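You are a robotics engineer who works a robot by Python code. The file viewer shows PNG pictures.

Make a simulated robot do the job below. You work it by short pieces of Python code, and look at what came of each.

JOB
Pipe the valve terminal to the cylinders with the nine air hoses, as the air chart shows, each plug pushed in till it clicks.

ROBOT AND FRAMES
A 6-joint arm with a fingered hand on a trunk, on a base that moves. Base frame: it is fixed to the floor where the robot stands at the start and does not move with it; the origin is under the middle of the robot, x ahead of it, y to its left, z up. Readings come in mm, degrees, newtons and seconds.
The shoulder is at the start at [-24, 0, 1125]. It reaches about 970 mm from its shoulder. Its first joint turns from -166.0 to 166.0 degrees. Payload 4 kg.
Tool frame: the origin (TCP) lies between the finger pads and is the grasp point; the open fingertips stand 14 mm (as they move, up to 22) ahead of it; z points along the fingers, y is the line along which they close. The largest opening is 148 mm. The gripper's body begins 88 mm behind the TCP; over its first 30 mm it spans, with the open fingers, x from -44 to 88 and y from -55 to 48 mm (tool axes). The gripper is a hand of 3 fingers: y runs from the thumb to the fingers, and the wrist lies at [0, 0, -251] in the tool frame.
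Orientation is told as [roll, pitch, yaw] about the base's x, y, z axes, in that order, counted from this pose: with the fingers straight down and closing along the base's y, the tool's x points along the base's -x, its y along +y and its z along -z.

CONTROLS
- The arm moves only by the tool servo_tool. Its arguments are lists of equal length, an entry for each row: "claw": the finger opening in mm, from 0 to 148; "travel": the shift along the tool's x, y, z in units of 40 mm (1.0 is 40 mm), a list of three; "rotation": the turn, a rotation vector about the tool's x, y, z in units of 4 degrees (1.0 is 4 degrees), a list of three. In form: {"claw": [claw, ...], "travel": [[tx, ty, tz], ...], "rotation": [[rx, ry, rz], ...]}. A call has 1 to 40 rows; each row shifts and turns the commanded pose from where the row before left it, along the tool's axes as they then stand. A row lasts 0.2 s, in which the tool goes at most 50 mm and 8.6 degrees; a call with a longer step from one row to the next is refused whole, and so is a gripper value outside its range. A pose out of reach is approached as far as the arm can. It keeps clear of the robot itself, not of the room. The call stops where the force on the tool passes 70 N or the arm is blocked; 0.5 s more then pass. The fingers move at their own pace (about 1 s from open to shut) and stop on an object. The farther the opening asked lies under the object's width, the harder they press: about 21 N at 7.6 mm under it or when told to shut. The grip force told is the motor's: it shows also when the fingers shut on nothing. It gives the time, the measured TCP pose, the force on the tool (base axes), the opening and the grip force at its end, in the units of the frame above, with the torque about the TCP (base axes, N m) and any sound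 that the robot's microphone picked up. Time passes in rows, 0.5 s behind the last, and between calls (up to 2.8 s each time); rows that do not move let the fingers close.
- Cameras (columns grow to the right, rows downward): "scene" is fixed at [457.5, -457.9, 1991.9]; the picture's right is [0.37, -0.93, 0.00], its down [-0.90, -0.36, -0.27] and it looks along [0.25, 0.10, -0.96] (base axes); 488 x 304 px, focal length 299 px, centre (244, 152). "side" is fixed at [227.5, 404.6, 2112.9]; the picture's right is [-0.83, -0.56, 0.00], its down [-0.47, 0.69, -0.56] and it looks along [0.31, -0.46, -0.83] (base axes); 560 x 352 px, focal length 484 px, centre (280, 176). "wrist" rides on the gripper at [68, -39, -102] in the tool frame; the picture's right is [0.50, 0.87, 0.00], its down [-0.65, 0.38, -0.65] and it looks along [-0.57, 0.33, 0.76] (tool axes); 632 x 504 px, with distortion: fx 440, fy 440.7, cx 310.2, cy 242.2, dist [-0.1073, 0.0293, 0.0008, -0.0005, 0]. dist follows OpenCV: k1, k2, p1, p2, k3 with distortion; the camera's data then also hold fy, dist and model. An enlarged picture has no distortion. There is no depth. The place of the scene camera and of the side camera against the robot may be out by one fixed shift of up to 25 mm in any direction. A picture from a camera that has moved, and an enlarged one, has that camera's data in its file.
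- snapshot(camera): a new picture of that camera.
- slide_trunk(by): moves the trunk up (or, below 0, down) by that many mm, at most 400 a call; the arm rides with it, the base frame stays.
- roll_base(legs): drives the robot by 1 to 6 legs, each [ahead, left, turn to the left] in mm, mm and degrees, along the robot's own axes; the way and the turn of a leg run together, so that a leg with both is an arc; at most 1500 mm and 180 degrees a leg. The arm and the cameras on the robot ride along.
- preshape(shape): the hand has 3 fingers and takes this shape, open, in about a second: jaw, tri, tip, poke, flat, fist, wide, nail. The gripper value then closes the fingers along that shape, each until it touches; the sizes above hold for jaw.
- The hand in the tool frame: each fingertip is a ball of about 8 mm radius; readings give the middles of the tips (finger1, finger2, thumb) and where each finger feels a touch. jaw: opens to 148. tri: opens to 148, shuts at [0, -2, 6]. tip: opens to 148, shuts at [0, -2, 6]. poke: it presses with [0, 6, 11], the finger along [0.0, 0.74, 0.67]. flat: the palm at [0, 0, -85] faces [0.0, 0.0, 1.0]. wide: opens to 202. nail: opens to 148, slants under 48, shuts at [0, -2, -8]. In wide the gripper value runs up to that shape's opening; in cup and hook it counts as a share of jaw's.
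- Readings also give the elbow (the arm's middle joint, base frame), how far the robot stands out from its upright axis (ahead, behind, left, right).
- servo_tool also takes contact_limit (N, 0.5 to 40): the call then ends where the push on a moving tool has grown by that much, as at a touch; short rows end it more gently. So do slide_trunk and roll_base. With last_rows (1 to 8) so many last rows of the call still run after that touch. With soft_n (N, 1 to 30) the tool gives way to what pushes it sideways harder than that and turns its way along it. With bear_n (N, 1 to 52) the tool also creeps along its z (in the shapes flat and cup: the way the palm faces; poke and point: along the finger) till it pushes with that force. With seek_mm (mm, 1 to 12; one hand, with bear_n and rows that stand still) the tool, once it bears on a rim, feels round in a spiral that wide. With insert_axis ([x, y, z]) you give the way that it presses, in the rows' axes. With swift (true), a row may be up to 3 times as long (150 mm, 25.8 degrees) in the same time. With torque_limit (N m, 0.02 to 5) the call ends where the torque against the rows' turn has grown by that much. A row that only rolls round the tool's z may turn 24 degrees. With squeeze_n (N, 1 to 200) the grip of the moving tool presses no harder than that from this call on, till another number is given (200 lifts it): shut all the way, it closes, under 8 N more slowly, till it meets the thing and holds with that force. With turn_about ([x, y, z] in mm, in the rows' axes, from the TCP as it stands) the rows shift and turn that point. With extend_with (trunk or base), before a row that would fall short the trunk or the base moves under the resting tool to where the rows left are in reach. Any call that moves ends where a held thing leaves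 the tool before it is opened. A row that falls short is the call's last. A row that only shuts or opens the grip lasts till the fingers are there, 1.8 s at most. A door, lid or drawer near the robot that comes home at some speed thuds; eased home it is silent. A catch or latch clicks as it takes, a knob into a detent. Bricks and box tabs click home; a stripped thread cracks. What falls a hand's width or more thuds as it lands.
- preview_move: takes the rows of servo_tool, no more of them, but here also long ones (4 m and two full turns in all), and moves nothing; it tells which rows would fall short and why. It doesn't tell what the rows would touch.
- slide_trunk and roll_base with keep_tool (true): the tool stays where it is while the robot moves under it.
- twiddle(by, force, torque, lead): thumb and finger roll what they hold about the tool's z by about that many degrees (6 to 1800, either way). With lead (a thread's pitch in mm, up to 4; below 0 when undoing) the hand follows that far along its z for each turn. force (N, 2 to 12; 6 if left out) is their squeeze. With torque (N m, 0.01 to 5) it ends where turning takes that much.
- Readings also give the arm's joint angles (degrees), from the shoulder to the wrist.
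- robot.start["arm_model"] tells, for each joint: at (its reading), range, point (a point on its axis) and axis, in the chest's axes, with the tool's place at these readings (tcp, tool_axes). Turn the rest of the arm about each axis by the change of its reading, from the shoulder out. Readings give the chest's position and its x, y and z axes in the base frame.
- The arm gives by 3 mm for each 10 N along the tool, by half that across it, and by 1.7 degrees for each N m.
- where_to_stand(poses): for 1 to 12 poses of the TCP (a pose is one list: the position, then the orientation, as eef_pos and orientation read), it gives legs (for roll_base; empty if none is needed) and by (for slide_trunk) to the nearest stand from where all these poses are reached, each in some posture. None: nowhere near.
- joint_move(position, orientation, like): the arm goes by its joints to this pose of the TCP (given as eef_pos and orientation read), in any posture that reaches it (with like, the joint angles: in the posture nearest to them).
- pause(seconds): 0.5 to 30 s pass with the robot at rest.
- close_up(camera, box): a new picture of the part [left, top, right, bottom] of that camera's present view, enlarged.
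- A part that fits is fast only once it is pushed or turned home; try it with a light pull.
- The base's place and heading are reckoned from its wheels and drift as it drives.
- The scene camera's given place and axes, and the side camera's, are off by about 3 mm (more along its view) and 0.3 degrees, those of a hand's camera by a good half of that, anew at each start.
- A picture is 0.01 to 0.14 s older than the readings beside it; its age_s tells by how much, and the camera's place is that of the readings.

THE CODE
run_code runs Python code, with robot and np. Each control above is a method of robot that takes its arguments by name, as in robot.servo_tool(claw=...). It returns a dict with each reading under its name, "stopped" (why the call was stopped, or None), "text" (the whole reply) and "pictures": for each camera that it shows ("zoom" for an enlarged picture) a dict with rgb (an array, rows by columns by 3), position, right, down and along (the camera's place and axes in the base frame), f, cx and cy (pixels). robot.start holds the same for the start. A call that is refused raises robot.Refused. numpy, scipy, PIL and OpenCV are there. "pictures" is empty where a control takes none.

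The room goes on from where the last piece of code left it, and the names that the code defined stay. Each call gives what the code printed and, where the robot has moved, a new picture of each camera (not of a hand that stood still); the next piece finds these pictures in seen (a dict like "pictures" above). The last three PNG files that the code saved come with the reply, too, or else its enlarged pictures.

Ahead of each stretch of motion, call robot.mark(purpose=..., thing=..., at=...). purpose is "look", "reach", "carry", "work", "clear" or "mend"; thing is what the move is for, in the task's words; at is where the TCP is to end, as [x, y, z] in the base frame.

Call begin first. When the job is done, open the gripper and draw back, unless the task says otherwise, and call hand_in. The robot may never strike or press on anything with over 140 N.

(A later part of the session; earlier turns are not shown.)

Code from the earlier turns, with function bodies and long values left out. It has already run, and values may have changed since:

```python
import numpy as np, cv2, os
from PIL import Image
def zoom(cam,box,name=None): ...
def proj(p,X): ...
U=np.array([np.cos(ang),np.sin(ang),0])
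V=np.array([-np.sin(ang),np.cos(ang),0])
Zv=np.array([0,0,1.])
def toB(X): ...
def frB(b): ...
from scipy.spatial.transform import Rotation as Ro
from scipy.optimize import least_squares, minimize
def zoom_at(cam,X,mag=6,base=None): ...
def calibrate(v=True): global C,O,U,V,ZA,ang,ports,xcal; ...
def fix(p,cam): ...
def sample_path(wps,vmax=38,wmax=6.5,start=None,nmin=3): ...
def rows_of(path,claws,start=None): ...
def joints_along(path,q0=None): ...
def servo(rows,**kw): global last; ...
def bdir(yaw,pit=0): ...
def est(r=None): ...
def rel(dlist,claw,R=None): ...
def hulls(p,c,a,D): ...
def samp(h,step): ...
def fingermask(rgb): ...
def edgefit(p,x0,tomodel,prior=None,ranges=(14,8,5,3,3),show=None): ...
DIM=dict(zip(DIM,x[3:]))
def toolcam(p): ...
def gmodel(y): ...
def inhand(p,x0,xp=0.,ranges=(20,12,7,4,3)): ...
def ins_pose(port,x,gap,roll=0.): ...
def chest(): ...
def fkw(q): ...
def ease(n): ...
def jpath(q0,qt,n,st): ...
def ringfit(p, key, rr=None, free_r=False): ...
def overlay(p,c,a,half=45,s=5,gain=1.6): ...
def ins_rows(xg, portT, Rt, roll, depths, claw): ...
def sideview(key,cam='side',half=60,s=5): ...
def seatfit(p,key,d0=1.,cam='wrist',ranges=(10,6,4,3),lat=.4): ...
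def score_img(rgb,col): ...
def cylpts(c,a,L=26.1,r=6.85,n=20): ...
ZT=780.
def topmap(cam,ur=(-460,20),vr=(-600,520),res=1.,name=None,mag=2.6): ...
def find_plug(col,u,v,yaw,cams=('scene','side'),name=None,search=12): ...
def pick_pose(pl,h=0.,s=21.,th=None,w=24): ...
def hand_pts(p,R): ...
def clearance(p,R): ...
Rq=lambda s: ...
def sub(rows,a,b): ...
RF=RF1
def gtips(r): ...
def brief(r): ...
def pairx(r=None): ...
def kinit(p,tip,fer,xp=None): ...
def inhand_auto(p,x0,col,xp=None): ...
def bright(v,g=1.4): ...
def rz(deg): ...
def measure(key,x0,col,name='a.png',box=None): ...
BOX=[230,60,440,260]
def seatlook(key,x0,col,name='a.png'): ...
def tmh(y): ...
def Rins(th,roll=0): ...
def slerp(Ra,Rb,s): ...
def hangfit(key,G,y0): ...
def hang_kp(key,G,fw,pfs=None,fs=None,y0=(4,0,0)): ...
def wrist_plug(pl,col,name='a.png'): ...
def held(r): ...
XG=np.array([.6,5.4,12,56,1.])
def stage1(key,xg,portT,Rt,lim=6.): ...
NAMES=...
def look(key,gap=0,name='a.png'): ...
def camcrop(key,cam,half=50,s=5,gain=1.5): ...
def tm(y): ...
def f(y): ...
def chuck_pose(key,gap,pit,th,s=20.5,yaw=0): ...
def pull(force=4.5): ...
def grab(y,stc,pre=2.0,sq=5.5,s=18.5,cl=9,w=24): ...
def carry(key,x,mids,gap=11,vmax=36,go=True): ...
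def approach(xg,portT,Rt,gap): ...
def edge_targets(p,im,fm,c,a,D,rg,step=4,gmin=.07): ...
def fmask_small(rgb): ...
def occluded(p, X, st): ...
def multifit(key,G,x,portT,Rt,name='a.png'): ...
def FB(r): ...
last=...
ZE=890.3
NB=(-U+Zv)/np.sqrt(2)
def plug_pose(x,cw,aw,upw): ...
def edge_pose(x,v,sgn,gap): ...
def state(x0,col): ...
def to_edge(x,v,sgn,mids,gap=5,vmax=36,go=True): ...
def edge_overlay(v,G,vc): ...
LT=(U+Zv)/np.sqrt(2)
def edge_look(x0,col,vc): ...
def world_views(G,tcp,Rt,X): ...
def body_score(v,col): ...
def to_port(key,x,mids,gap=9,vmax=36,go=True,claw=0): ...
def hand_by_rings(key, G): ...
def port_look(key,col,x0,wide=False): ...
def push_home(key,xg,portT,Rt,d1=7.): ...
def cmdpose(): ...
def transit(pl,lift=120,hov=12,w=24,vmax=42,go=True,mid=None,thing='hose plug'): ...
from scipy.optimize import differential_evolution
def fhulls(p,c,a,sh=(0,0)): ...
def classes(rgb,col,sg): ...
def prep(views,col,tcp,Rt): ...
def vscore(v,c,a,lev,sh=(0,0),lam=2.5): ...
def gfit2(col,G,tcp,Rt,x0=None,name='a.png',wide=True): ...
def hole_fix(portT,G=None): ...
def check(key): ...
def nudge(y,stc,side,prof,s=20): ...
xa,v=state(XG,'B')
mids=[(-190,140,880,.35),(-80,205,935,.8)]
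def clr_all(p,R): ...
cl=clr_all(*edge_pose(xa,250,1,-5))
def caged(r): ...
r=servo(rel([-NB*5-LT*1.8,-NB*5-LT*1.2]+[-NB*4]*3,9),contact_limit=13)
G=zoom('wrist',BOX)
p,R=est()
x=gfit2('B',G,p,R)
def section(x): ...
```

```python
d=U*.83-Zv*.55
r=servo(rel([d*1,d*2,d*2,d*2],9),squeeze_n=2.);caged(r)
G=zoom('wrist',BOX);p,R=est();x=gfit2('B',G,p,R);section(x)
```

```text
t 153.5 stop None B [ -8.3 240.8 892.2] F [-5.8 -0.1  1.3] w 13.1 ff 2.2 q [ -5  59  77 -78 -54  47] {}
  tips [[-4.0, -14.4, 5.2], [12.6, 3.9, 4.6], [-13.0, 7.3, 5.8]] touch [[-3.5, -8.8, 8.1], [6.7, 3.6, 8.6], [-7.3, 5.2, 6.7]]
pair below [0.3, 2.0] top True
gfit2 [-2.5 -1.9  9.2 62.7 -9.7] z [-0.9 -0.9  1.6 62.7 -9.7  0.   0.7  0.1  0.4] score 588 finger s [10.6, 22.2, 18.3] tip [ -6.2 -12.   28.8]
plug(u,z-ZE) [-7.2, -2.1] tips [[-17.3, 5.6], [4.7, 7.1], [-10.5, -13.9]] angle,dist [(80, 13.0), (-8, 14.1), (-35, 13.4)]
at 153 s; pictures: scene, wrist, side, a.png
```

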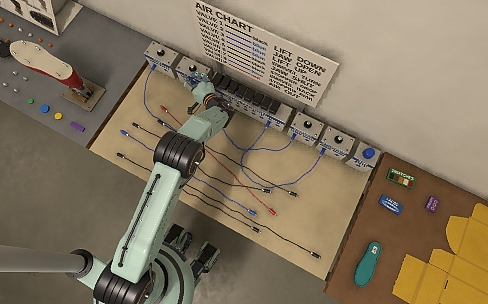

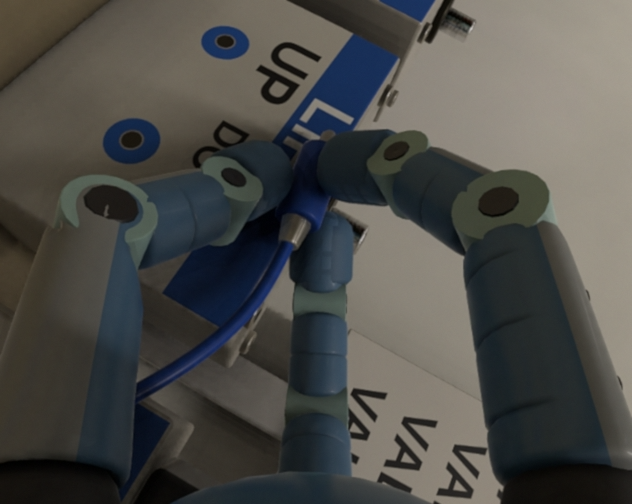

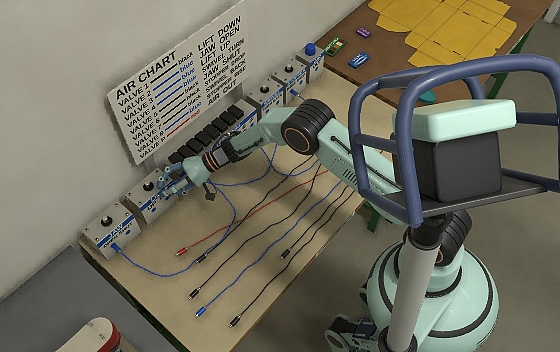

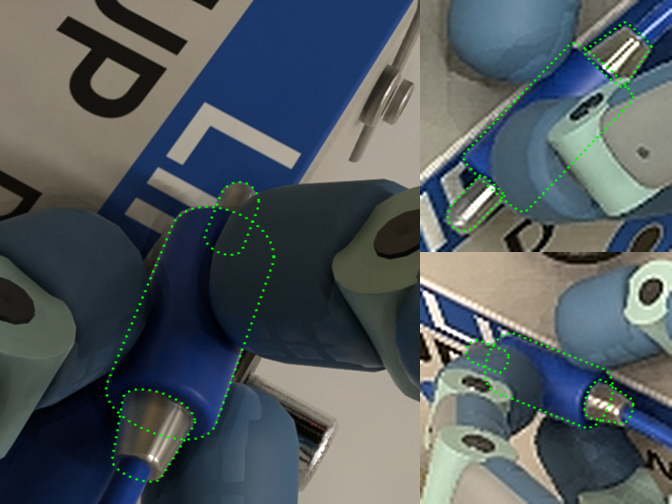

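```python
r=servo(rel([-U*.8+Zv*.3,-U*1.+Zv*.7,NB*1.6,NB*2.5,NB*8],[0]*5),squeeze_n=16);caged(r)
G=zoom('wrist',BOX);p,R=est();x=gfit2('B',G,p,R);section(x)
to_port('4',x,[(-45,228,914,.12),(-70,115,890,.6)],go=False)
```

```text
t 155.6 stop stopped in row 5: the held thing left the tool; the commanded pose is now the measured one B [-16.2 241.1 902.4] F [-1.5 -1.   4.8] w 0.6 ff 0.5 q [ -6  57  80 -76 -54  46] {'stopped in row 5': 'the held thing left the tool; the commanded pose is now the measured one'}
  tips [[-1.9, -8.7, 6.3], [9.4, 0.1, 6.5], [-7.4, 3.8, 5.8]] touch [None, [9.5, 5.1, 8.2], None]
pair below [-5.0, None] top False
gfit2 [-0.9 -0.9  6.3 47.9 24.9] z [-1.   0.8  0.1 47.9 24.9 -0.5 -0.7  0.   0.1] score 28 finger s [8.7, 9.2, 18.9] tip [  8.5 -14.5  21.3]
plug(u,z-ZE) [-14.6, 9.3] tips [[-19.9, 13.1], [-6.9, 16.1], [-16.5, 1.9]] angle,dist [(82, 6.6), (-26, 9.6), (-15, 5.4)]
13 jmin [ -5.  48.  83. -75. -57.  45.   0.] jmax [  9.  56. 105. -59. -47. 105.   0.] dq [2. 3. 6. 4. 2. 8. 0.] clear [-4, 13, 27, 33, 37, 41, 45, 46, 44, 38, 30, 18, 11] 22
at 156 s; pictures: scene, wrist, side, a.png
```

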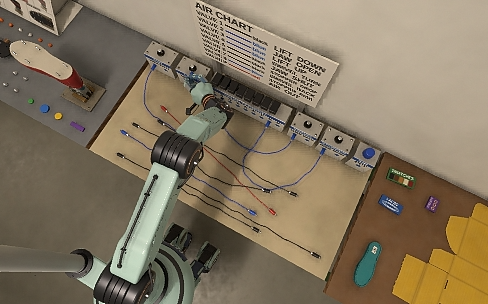

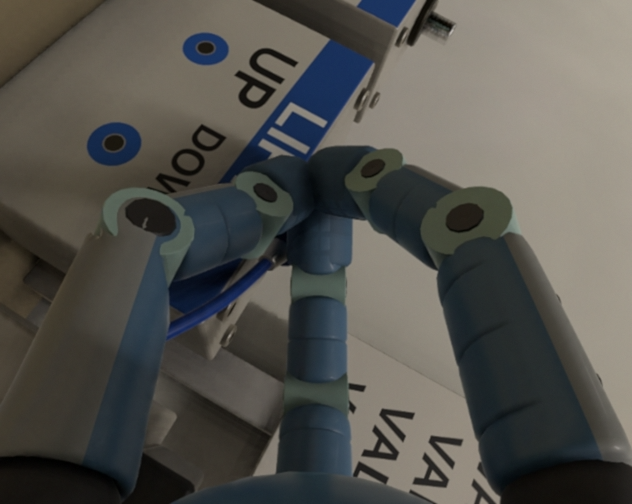

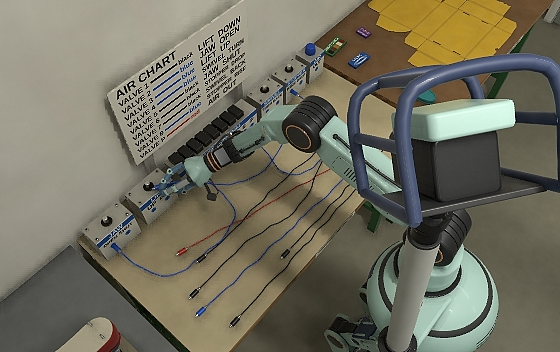

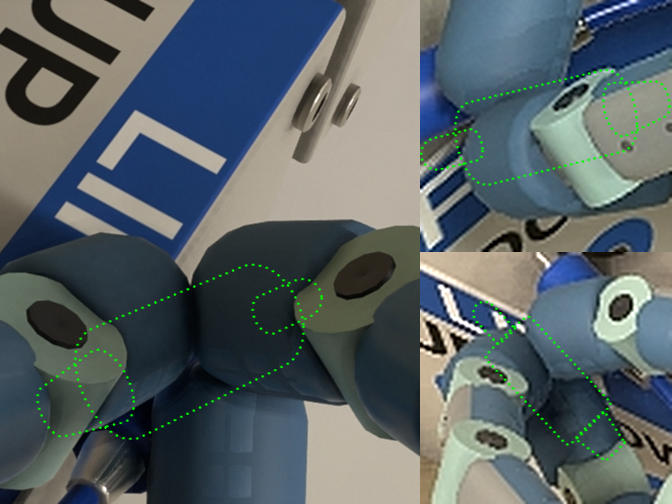

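```python
X=frB([0,250,ZE+7]);t=[]
for cam in ('side','scene'):
    pf=fix(zoom_at(cam,X-C[cam][:3]),cam);q=proj(pf,X)[0].astype(int);im=pf['rgb'].copy()
    for dv in range(-60,61,5): cv2.circle(im,tuple(proj(pf,frB([0,250+dv,ZE]))[0].astype(int)),0,(255,0,0),-1)
    im=np.pad(im,((100,100),(100,100),(0,0)));t.append(cv2.resize(bright(im[q[1]+25:q[1]+175,q[0]+25:q[0]+175],1.2),None,fx=4,fy=4,interpolation=cv2.INTER_CUBIC))
Image.fromarray(np.hstack(t)).save('a.png')
G=zoom('wrist',[200,150,380,330]);Image.fromarray(bright(G['rgb'],1.8)).save('b.png')
```

```text
at 156 s; pictures: a.png, b.png
```

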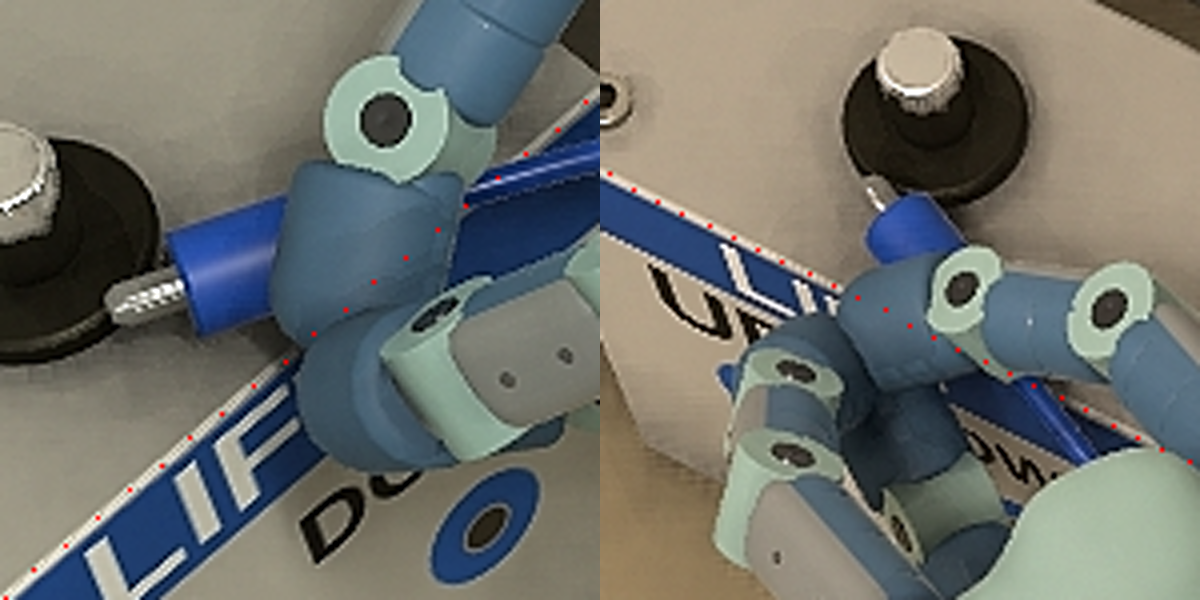

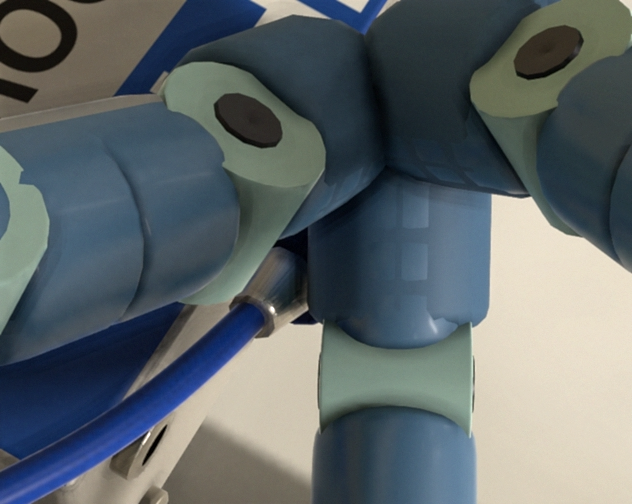

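```python
def wfit(col,y0,z0,name='a.png',rng=(5,5,2,14,8),near=True):
    # a plug lying anywhere: u,v,z,yaw,pitch from all cameras
    tcp,Rt=est();X=frB([y0[0],y0[1],z0]);G=zoom_at('wrist',X,3.3,fix(robot.snapshot(camera='wrist')['pictures']['wrist'],'wrist'))
    views=world_views(G,tcp,Rt,X);prep(views,col,tcp,Rt)
    if not near: views=views[1:]
    tm=lambda z:(frB(z[:3]),bdir(z[3],z[4]))
    def f(z,lev): return -sum(vscore(v,*tm(z),lev)*(.6 if v['far'] else 1) for v in views)+1.5*(z[2]-z0)**2+.05*z[4]**2
    z=np.array([y0[0],y0[1],z0,y0[2],0.]);s=differential_evolution(f,list(zip(z-rng,z+rng)),args=(0,),popsize=8,maxiter=25,polish=False,seed=1);z=s.x
    s=minimize(f,z,args=(1,),method='Nelder-Mead',options=dict(initial_simplex=np.r_[[z],z+np.diag([.6,.6,.6,2,2])],maxfev=350,xatol=.03,fatol=.05));z=s.x;c,a=tm(z);print('wfit',z.round(1),round(-s.fun))
    t=[overlay(v['p'],c,a,42,3,1.4)[1] for v in views if v['far']]
    if near:
        vis=bright(G['rgb'])
        for h in hulls(views[0]['p'],c,a,DIM):
            for q in samp(h,7)[0]: cv2.circle(vis,tuple(((q-.5)*16).astype(int)),10,(0,255,0),-1,cv2.LINE_AA,4)
        Image.fromarray(np.hstack([vis,np.vstack(t)])).save(name)
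    else: Image.fromarray(np.hstack(t)).save(name)
    return z
z=wfit('B',[10,252,68],ZE+6.85,rng=(8,10,2,16,8),near=False)
p,R=est();print([toB(p+R@np.array(t)).round(1) for t in last['fingertips']])
```

```text
wfit [  6.4 246.5 897.2  61.8   3.3] 169
[array([-19.9, 251.9, 903.4]), array([ -6.9, 246.6, 906.4]), array([-16.5, 244.7, 892.2])]
at 156 s; pictures: a.png
```

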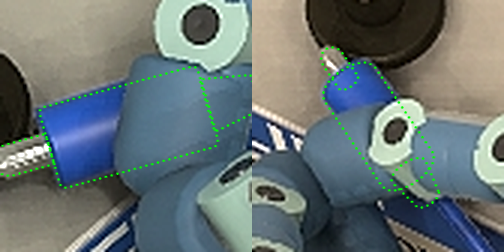

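```python
n=U*.88-V*.47
robot.mark(purpose='mend',thing='blue hose plug (slipped onto the LIFT block)',at=(est()[0]+n*7+Zv*2).tolist())
r=servo(rel([n*1.4+Zv*.5]*5,[5,10,15,20,24]),contact_limit=8)
z=wfit('B',[13,243,65],ZE+6.85,rng=(9,9,2,20,8))
p,R=est();print([toB(p+R@np.array(t)).round(1) for t in last['fingertips']])
```

```text
t 157.8 stop None B [-10.1 238.1 904.1] F [0.  0.  0.6] w 23.2 ff 0.0 q [ -5  58  79 -77 -54  47] {}
  tips [[0.9, -20.1, 6.3], [17.3, 10.2, 6.1], [-17.9, 10.1, 5.5]] touch []
wfit [ 23.3 237.  898.8  44.7   6.9] 190
[array([-18.9, 254.6, 913.9]), array([ 10.1, 236.8, 908. ]), array([-14.4, 237.9, 882.7])]
at 158 s; pictures: scene, wrist, side, a.png
```

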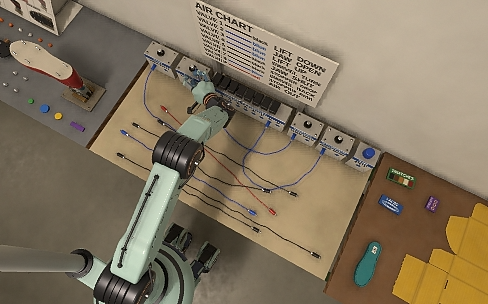

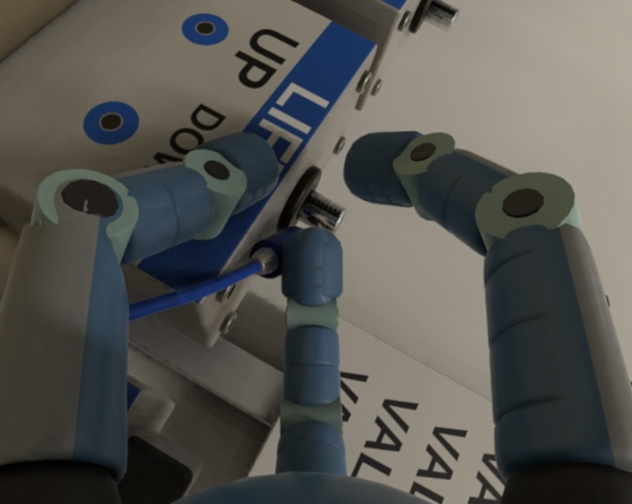

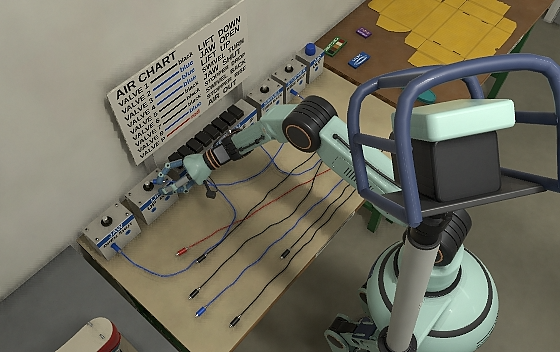

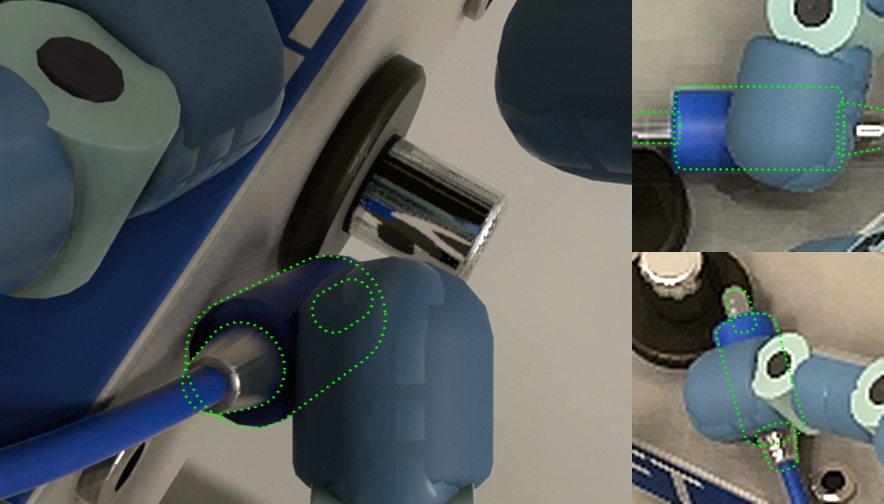

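```python
def vplug(z,yh,s=19):
    q=z[:2]-np.array([np.cos(np.radians(z[3])),np.sin(np.radians(z[3]))])*(s-13.05);c=q+np.array([np.cos(np.radians(yh)),np.sin(np.radians(yh))])*(s-13.05);return np.array([c[0],c[1],yh,ZE-ZT])
yv=vplug(z,28);ph,Rh=pick_pose(yv,ZE-ZT+13,s=19);p0,Ra=est()
path,fr=sample_path([(p0+Zv*22-U*3,Ra),(p0+Zv*38+U*8,slerp(Ra,Rh,.55)),(ph,Rh)],vmax=25,wmax=8,start=(p0,Ra));J=joints_along(path);print(J[[0,-1]].round(),np.abs(np.diff(J,axis=0)).max(0).round())
def valve_clr(p,R): return round(min(np.linalg.norm([max(12-b[0],0),max(abs(b[1])-166,0),max(b[2]-925,0)])-r for b,r in hand_pts(p,R)))
print([valve_clr(*q) for q in path],valve_clr(*pick_pose(yv,ZE-ZT,s=19)))
print([[toB(q[0]+q[1]@np.array(t)).round().tolist() for t in last['fingertips'][1:]] for q in path])
```

```text
[[ -5.  57.  79. -77. -54.  47.   0.]
 [-16.  46.  89. -28. -20.  77.   0.]] [1. 2. 3. 6. 4. 3. 0.]
[17, 28, 32, 29, 27, 24, 21, 19, 16, 11, 8, 7, 6] 6
[[[9.0, 237.0, 913.0], [-15.0, 238.0, 888.0]], [[7.0, 237.0, 929.0], [-17.0, 238.0, 904.0]], [[9.0, 235.0, 937.0], [-17.0, 239.0, 914.0]], [[10.0, 233.0, 939.0], [-17.0, 241.0, 918.0]], [[12.0, 231.0, 939.0], [-16.0, 242.0, 920.0]], [[13.0, 229.0, 938.0], [-15.0, 244.0, 922.0]], [[14.0, 227.0, 937.0], [-13.0, 246.0, 924.0]], [[15.0, 226.0, 935.0], [-11.0, 247.0, 925.0]], [[17.0, 224.0, 932.0], [-7.0, 248.0, 924.0]], [[20.0, 221.0, 926.0], [-2.0, 248.0, 921.0]], [[23.0, 219.0, 919.0], [3.0, 248.0, 917.0]], [[25.0, 217.0, 913.0], [7.0, 248.0, 913.0]], [[26.0, 217.0, 911.0], [9.0, 248.0, 912.0]]]
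at 158 s; pictures: none, as the robot has not moved
```

```python
robot.mark(purpose='mend',thing='blue hose plug (regrip on the LIFT block)',at=ph.tolist())
r=servo(rows_of(path,24,(p0,Ra)))
z=wfit('B',[z[0],z[1],z[3]],ZE+7.5,rng=(6,6,2.5,14,10))
```

```text
t 160.8 stop None B [ 18.9 233.4 924.3] F [-0.1 -0.1 -0.8] w 23.2 ff 0.1 q [-16  46  89 -27 -20  77] {}
  tips [[0.9, -20.1, 6.3], [17.3, 10.2, 6.1], [-17.9, 10.1, 5.5]] touch []
wfit [ 19.3 241.1 900.6  49.5  12. ] 273
at 161 s; pictures: scene, wrist, side, a.png
```

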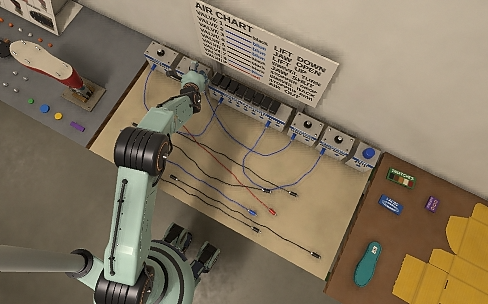

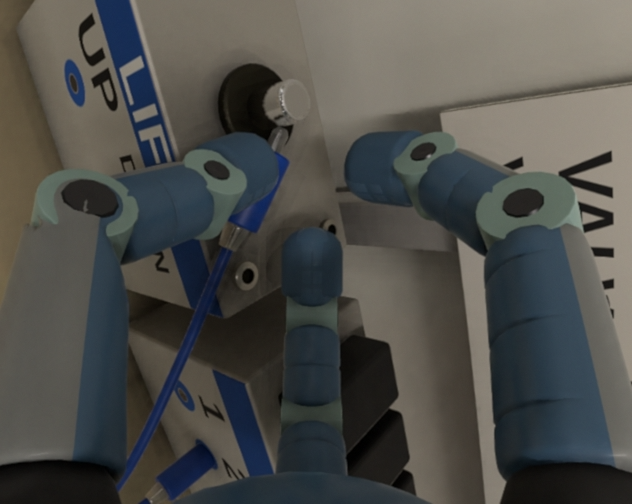

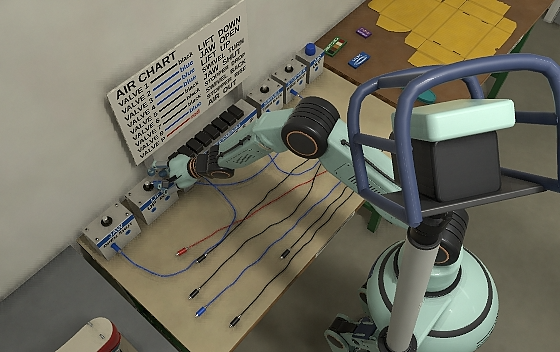

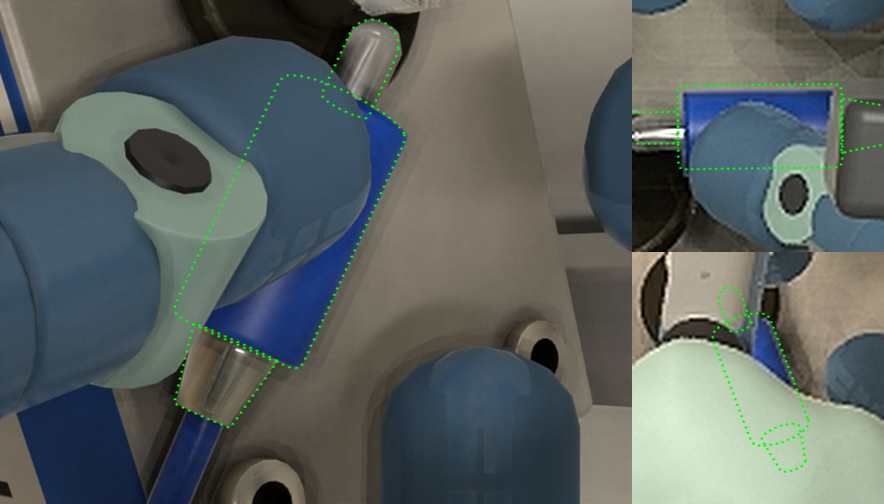

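```python
z2=np.array([20,240.2,899.6,49,10]);yv=vplug(z2,31,s=19);yv[3]+=.5
print(valve_clr(*pick_pose(yv,yv[3],s=19)))
robot.mark(purpose='mend',thing='blue hose plug (regrip on the LIFT block)',at=pick_pose(yv,yv[3],s=19)[0].tolist())
r=grab(yv,est(),pre=2.5,sq=5,s=19,w=24);print(held(r))
xa,v=state(XG,'B');Image.fromarray(v).save('b.png')
G=zoom('wrist',BOX);p,R=est();x=gfit2('B',G,p,R,x0=xa,wide=False);section(x)
```

```text
7
t 162.1 stop None B [ 15.1 234.1 910.3] F [-0.4  0.4 -0.2] w 23.2 ff 0.0 q [-15  48  89 -35 -22  82] {}
  tips [[0.9, -20.1, 6.3], [17.3, 10.2, 6.1], [-17.9, 10.1, 5.5]] touch []
t 163.0 stop None B [ 13.6 233.4 909.9] F [-0.3 -0.2 -0.4] w 17.5 ff 3.0 q [-15  48  89 -34 -22  81] {}
  tips [[0.5, -11.9, 4.8], [14.3, 8.5, 4.8], [-12.8, 7.8, 5.3]] touch [None, [8.3, 9.8, 4.9], [-5.9, 7.1, 7.3]]
True
inhand [-0.14  3.1  12.51 47.91 -7.05] sd [0.31 0.22 0.55 1.11 0.77] [0.44, 0.74, 0.69] [14, 35, 18] tip [ -2.88 -11.75  28.96]
  pair up 1.3 s 21.9; third up 16.3 s 8.6
gfit2 [ -2.    1.2   7.5  45.8 -10.8] z [ -2.    2.2   3.6  45.8 -10.8  -0.    0.4   0.2   0.1] score 410 finger s [6.4, 22.9, 17.0] tip [ -6.2 -14.1  23.2]
plug(u,z-ZE) [18.1, 13.9] tips [[23.8, 26.3], [21.1, 9.3], [7.8, 9.7]] angle,dist [(82, 11.9), (-3, 15.0), (-25, 12.2)]
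at 163 s; pictures: scene, wrist, side, b.png, a.png
```

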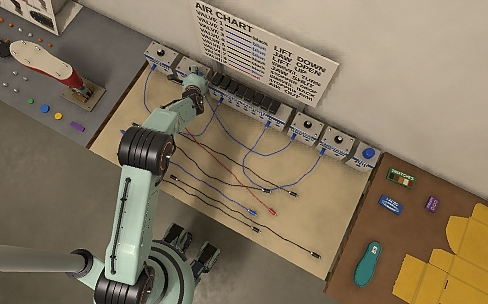

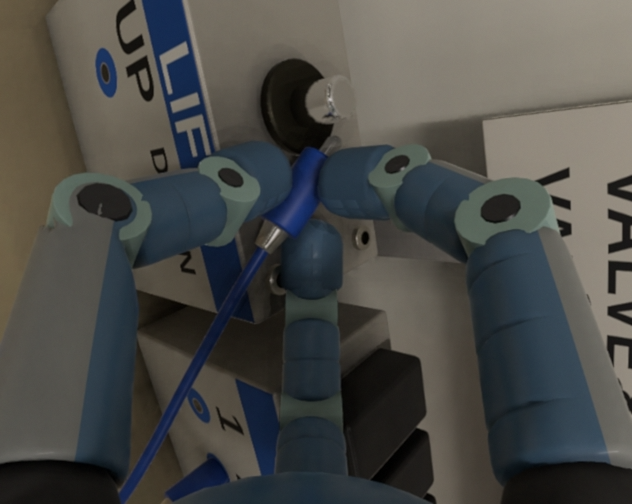

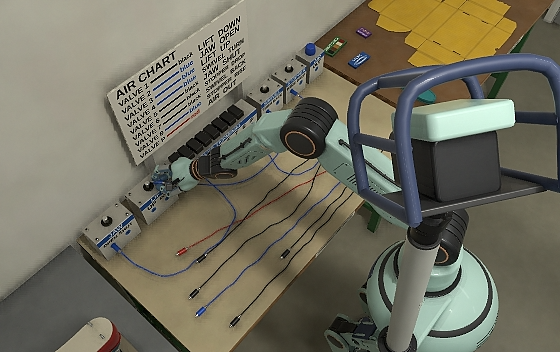

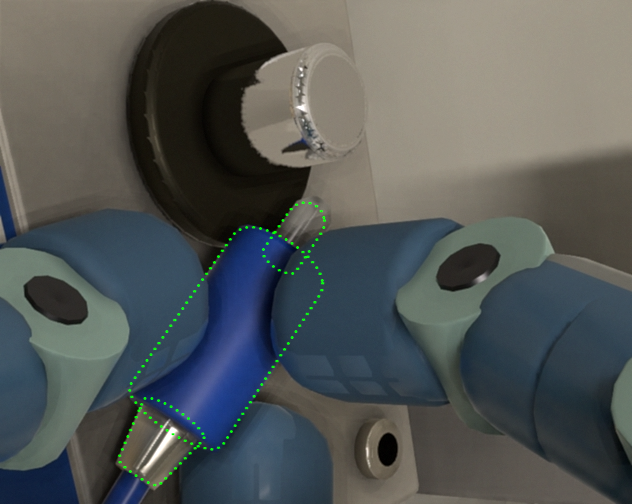

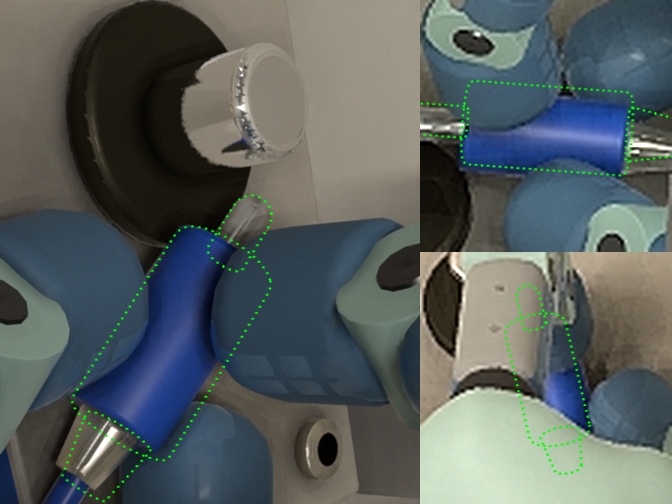

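```python
def virt(x,th=60,yw=0):
    c,a,_=gmodel(x);pr=np.mean(last['fingertips'][1:],0);q=c+a*((pr-c)@a);a2=gmodel(np.array([0,0,0,th,yw]))[1]
    return np.r_[RF.T@(q+a2*((c-q)@a)),th,yw]
xv=virt(xa,59,-2);print(xv)
p0,Ra=est();pt,Rt=edge_pose(xv,255,1,4)
path,fr=sample_path([(p0+Zv*14-U*4,Ra),(pt+NB*20+Zv*6,slerp(Ra,Rt,.6)),(pt+NB*8,slerp(Ra,Rt,.95)),(pt,Rt)],vmax=25,wmax=8,start=(p0,Ra));J=joints_along(path);print(J[[0,-1]].round(),np.abs(np.diff(J,axis=0)).max(0).round(),[valve_clr(*q) for q in path])
assert min(valve_clr(*q) for q in path)>3
robot.mark(purpose='mend',thing='blue hose plug (seat it in the fingers on the block edge)',at=pt.tolist())
r=servo(rows_of(path,9,(p0,Ra)))
xc=edge_look(xa,'B',255);section(xc)
```

```text
[ 0.65  4.45 13.59 59.   -2.  ]
[[-15.  47.  90. -35. -22.  82.   0.]
 [ -5.  58.  78. -79. -57.  48.   0.]] [1. 3. 5. 6. 6. 6. 0.] [8, 16, 22, 24, 25, 26, 25, 24, 22, 21, 21, 21]
t 165.7 stop None B [-15.7 244.9 902.6] F [-0.1 -0.2 -0.3] w 17.2 ff 2.8 q [ -5  59  77 -79 -57  48] {}
  tips [[0.5, -11.9, 4.8], [14.3, 8.5, 4.8], [-12.8, 7.8, 5.3]] touch [None, [7.6, 8.7, 6.6], [-7.4, 8.2, 6.1]]
inhand [ 0.27  3.84 12.19 46.26 -5.36] sd [0.23 0.16 0.36 0.67 0.46] [0.47, 0.39, 0.34] [18, 53, 23] tip [ -1.81 -11.53  28.25]
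  pair up 1.8 s 21.1; third up 16.5 s 7.4
gap 3.9 lat -1.2 dir [-0.2   0.97  0.11]
plug(u,z-ZE) [-8.4, 6.8] tips [[-20.7, 18.9], [1.2, 16.5], [-17.8, -2.8]] angle,dist [(87, 16.5), (13, 13.2), (3, 13.9)]
at 166 s; pictures: scene, wrist, side, a.png
```

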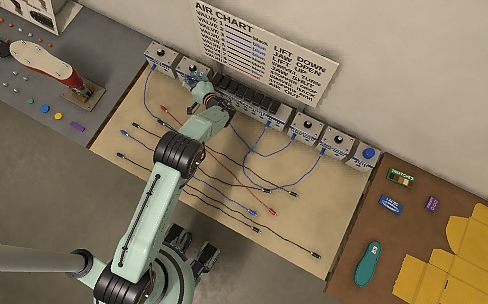

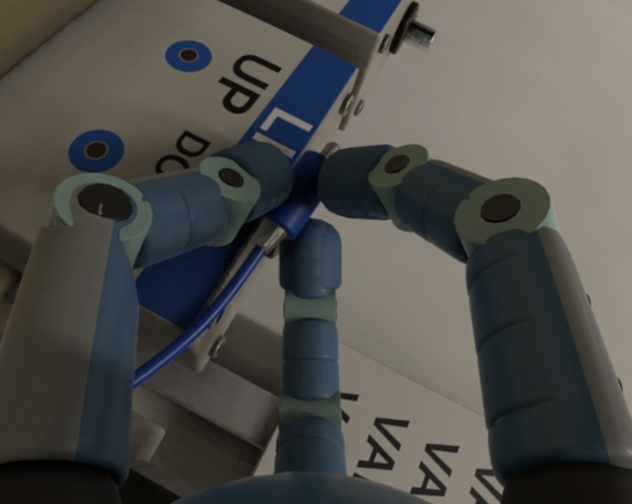

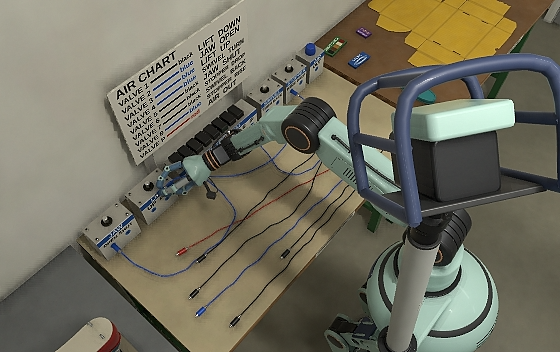

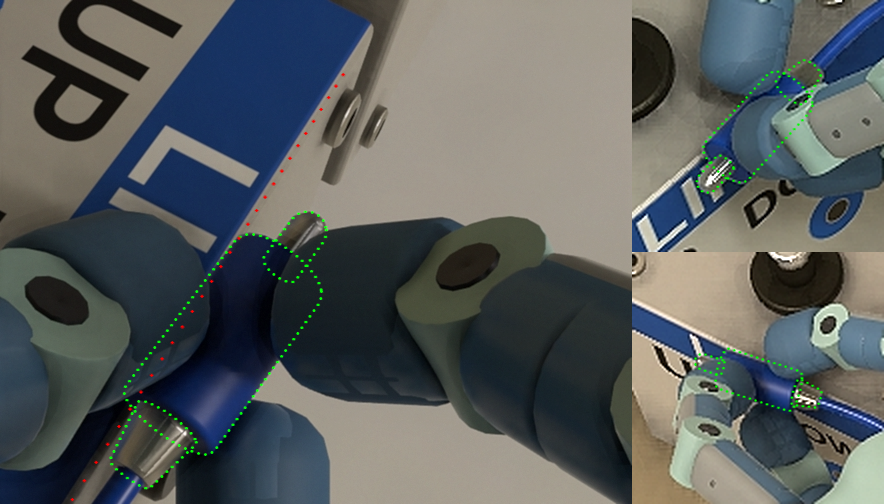

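```python
robot.mark(purpose='work',thing='blue hose plug (seat it in the fingers)',at=(est()[0]-NB*9).tolist())
r=servo(rel([-NB*3+LT*.8]+[-NB*3]*3,9),squeeze_n=3.);caged(r)
G=zoom('wrist',BOX);p,R=est();x=gfit2('B',G,p,R);section(x)
```

```text
t 166.9 stop None B [ -6.4 243.9 897.5] F [-3.4 -0.1  3.3] w 16.2 ff 2.9 q [ -5  61  74 -80 -57  50] {}
  tips [[1.0, -14.8, 5.0], [13.1, 8.3, 5.4], [-11.1, 6.2, 5.5]] touch [[2.0, -10.1, 9.5], [6.7, 4.3, 3.4], [-4.8, 3.6, 3.6]]
pair below [3.9, 2.6] top True
gfit2 [ 0.7 -2.9  9.  60.3  2.4] z [-0.8  0.1  4.  60.3  2.4 -0.   1.  -0.6  0.2] score 480 finger s [10.5, 21.1, 21.0] tip [  1.6 -13.9  28.4]
plug(u,z-ZE) [-3.7, 6.6] tips [[-12.2, 15.4], [10.3, 10.0], [-7.7, -6.3]] angle,dist [(87, 12.3), (-33, 15.0), (-27, 13.0)]
at 167 s; pictures: scene, wrist, side, a.png
```

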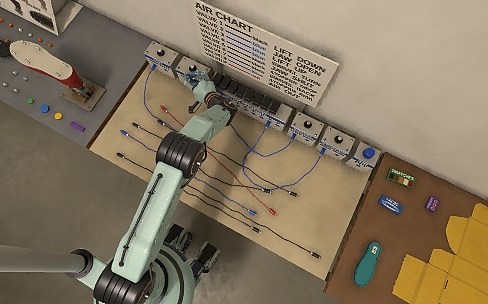

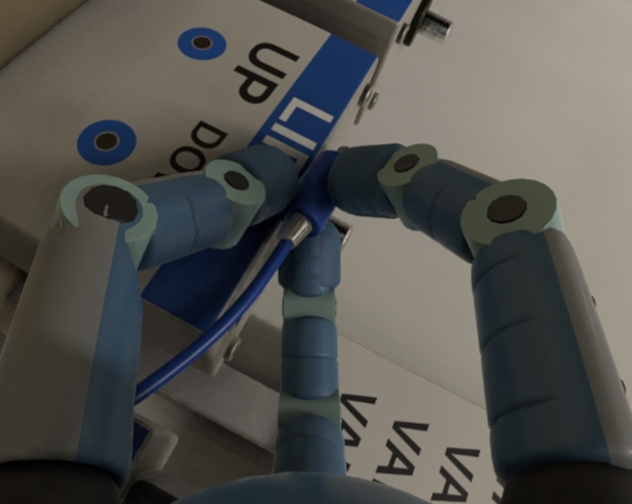

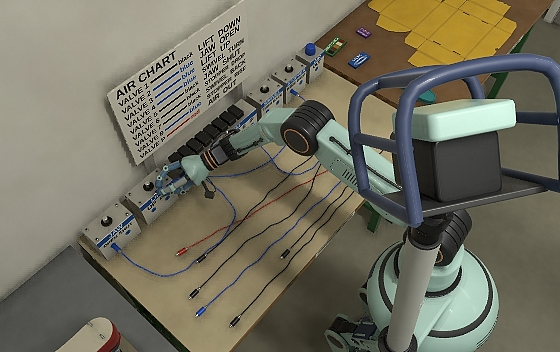

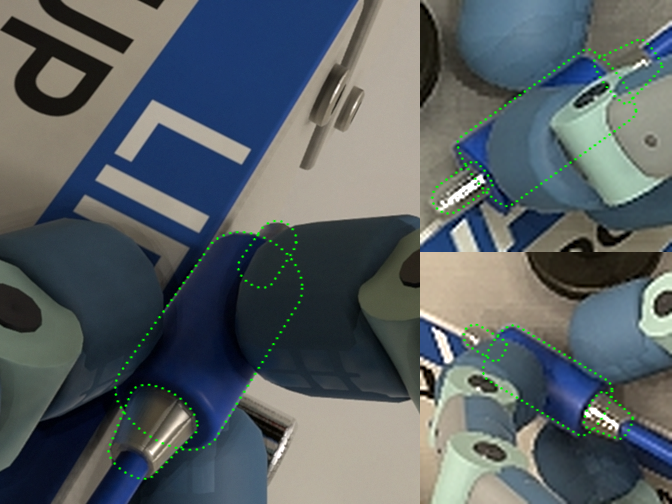

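```python
def clench():
    r=servo(rel([[0,0,0],NB*.5,NB*.8],[0]*3),squeeze_n=16);d=caged(r)
    return all(k is not None and k>1 for k in d)
ok=clench();print(ok)
if ok:
    r=servo(rel([NB*1.2,NB*1.8,NB*3,NB*6],[0]*4));caged(r)
G=zoom('wrist',BOX);p,R=est();x=gfit2('B',G,p,R);section(x)
```

```text
t 168.1 stop None B [ -7.5 245.7 897.4] F [-3.2 -0.3  5.2] w 15.2 ff 16.2 q [ -5  60  74 -80 -57  50] {}
  tips [[0.2, -12.1, 3.9], [11.3, 5.0, 4.5], [-9.3, 5.3, 3.8]] touch [[0.9, -10.3, 9.3], [7.2, 3.2, 2.8], [-5.8, 4.9, 3.7]]
pair below [1.8, 0.4] top True
False
gfit2 [ 1.2 -2.3  9.1 66.5  3.3] z [ 0.2  0.4  4.2 66.5  3.3 -0.   0.3 -0.1  0.1] score 474 finger s [13.9, 19.5, 21.4] tip [  2.5 -11.2  29.5]
plug(u,z-ZE) [-4.8, 6.1] tips [[-13.5, 13.0], [4.9, 10.5], [-9.5, -4.4]] angle,dist [(86, 11.1), (-26, 11.6), (-24, 11.1)]
at 168 s; pictures: scene, wrist, side, a.png
```

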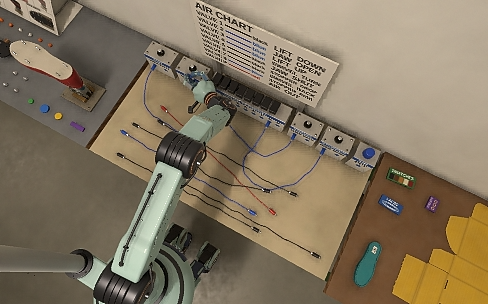

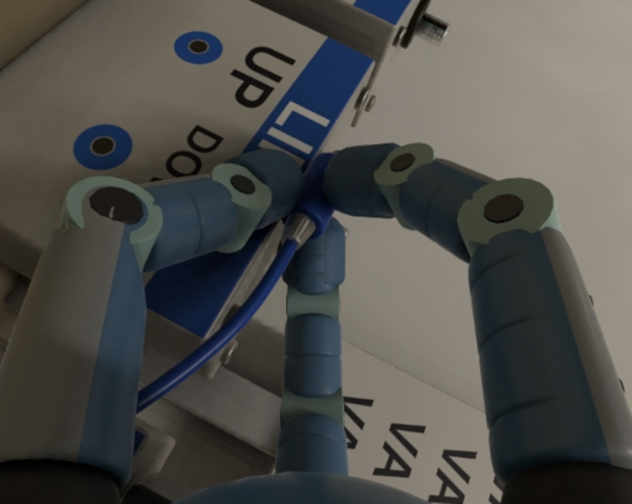

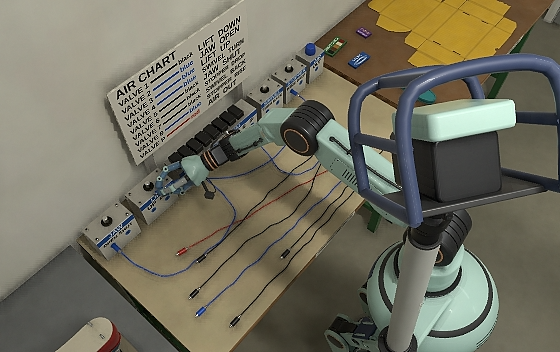

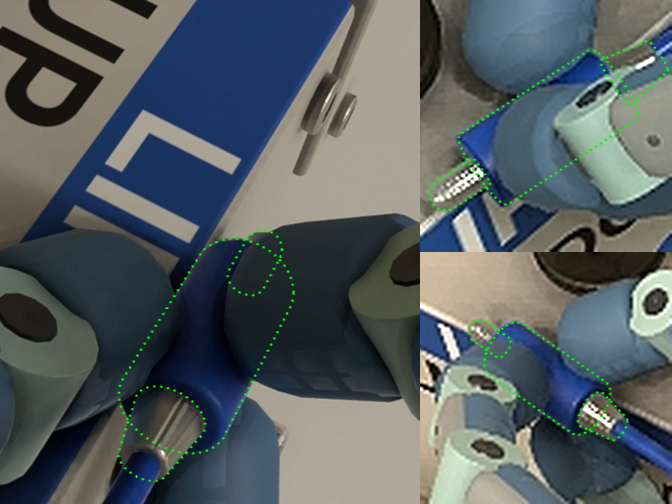

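```python
def to_port(key,x,mids,gap=9,vmax=36,go=True,claw=0,off=True):
    p0,Ra=est();sc_=cmdpose();pt,Rt=ins_pose(key,x,gap)
    rv=Ro.from_matrix(Rt@Ra.T).as_rotvec();Rs=lambda f:Ro.from_rotvec(rv*f).as_matrix()@Ra
    wp=[(frB(m[:3]),Rs(m[3])) for m in mids]+[(pt-U*16+Zv*8,Rs(.96)),(pt,Rt)]
    pre=[(sc_[0]*.5+p0*.5,Ra),(p0+NB*1,Ra),(p0+NB*5,Ra)] if off else []
    path,fr=sample_path(wp,vmax=vmax,wmax=8,start=pre[-1] if off else (p0,Ra));path=pre+path;J=joints_along(path);cl=np.array([clearance(*q) for q in path])
    print(len(path),'jmin',J.min(0).round(),'jmax',J.max(0).round(),'dq',np.abs(np.diff(J,axis=0)).max(0).round(),'clear',cl[:,0].tolist(),cl[:,1].min(),'valves',min(valve_clr(*q) for q in path))
    if not go: return
    assert J[:,6].max()<1 and np.abs(np.diff(J,axis=0)).max()<25 and np.abs(J[:,3]).max()<160 and np.abs(J[:,5]).max()<168 and cl[:,1].min()>5
    robot.mark(purpose='carry',thing='hose plug for '+NAMES[key],at=pt.tolist())
    return servo(rows_of(path,claw,sc_),squeeze_n=200)
xp=virt(x,73,3);print(xp)
r=to_port('4',xp,[(-45,228,916,.12),(-72,115,892,.6)])
if held(r):
    x,portT,Rt=port_look('4','B',xp,wide=True);portT=hole_fix(portT)
```

```text
[ 1.16 -1.5   9.37 73.    3.  ]
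17 jmin [ -6.  51.  74. -79. -74.  37.   0.] jmax [ -3.  61. 115.   2. -57.  60.   0.] dq [1. 4. 9. 9. 3. 4. 0.] clear [-10, -10, -10, -9, 11, 27, 37, 42, 46, 48, 49, 49, 48, 44, 39, 28, 20] 25 valves 13
t 171.8 stop None B [-42.6  37.9 835.2] F [-0.  -0.7 -0.1] w 14.0 ff 20.4 q [ -6  58 109   2 -68  60] {}
  tips [[0.5, -10.0, 4.3], [11.3, 5.0, 4.5], [-9.3, 5.3, 3.8]] touch [[0.1, -6.8, 4.7], [7.2, 3.9, 4.2], [-6.2, 3.1, 4.0]]
rings [('3', [0.6, 0.8, 1.4]), ('6', [0.2, 1.7, 1.8])]
gfit2 [ 0.5 -1.   8.9 73.4  2.6] z [-0.1  0.6  4.8 73.4  2.6  0.2 -0.1 -0.   0. ] score 386 finger s [14.8, 18.4, 20.1] tip [ 1.5 -7.3 30.3]
port-tip [10.56 -1.65 -2.63] dir [ 1.    0.01 -0.  ]
hole off [-0.13  0.12] axes [6.1 7.3]
at 172 s; pictures: scene, wrist, side, a.png
```

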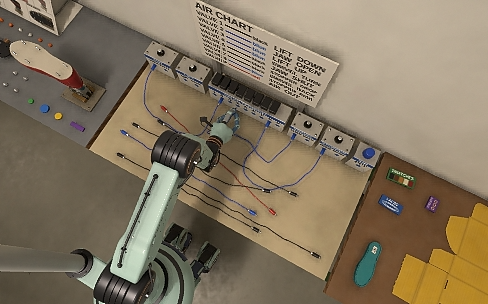

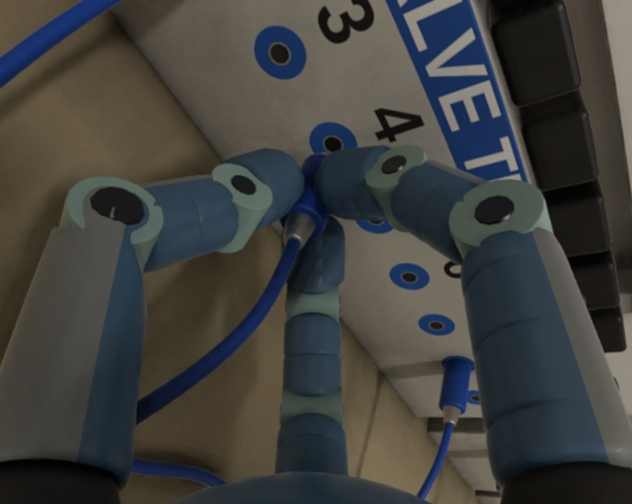

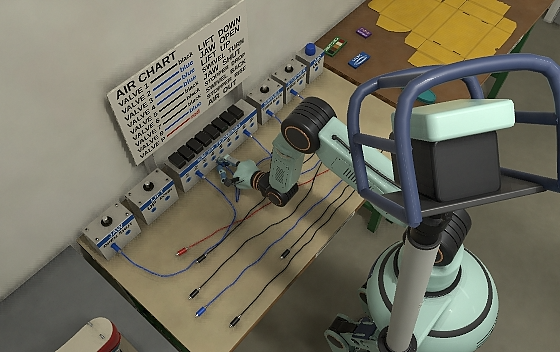

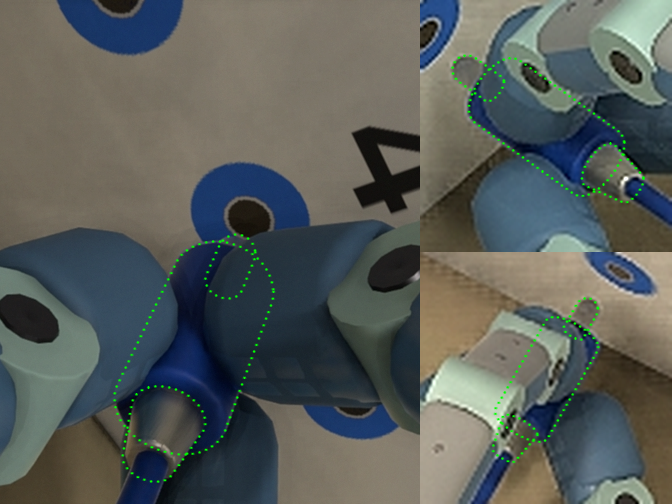

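```python
r=push_home('4',x,portT,Rt)
if 'heard' in r: check('4')
G=look('4')
topmap('scene',name='b.png');topmap('side',name='c.png')
```

```text
t 173.4 stop None B [-27.9  37.2 832. ] F [-6.5  2.1  3. ] w 14.1 ff 21.1 q [ -6  59 106   3 -66  59] {}
  tips [[-0.5, -12.1, 4.2], [11.3, 5.0, 4.5], [-9.3, 5.3, 3.8]] touch [[-0.9, -6.4, 6.5], [7.2, 3.5, 4.3], [-5.9, 3.5, 3.6]]
t 174.1 stop None B [-21.6  37.2 833.4] F [-12.7  -0.1   0. ] w 14.3 ff 21.1 q [ -6  59 105   3 -64  59] {'heard': 'snap'}
  tips [[0.1, -10.1, 3.2], [9.9, 6.2, 4.7], [-9.3, 5.3, 3.8]] touch [[-0.2, -5.7, 6.1], [7.5, 4.4, 4.2], [-6.2, 4.2, 4.0]]
t 175.2 stop None B [-22.6  37.8 833.3] F [ 5.  -0.5 -1.6] w 14.2 ff 20.6 q [ -6  59 105   3 -65  59] {}
  tips [[0.2, -10.4, 3.7], [11.5, 5.9, 4.5], [-9.3, 5.3, 3.8]] touch [[-0.1, -5.0, 5.1], [6.8, 3.8, 3.9], [-5.9, 3.6, 4.1]]
pull 5.0 True
at 175 s; pictures: scene, wrist, side, a.png, b.png, c.png
```

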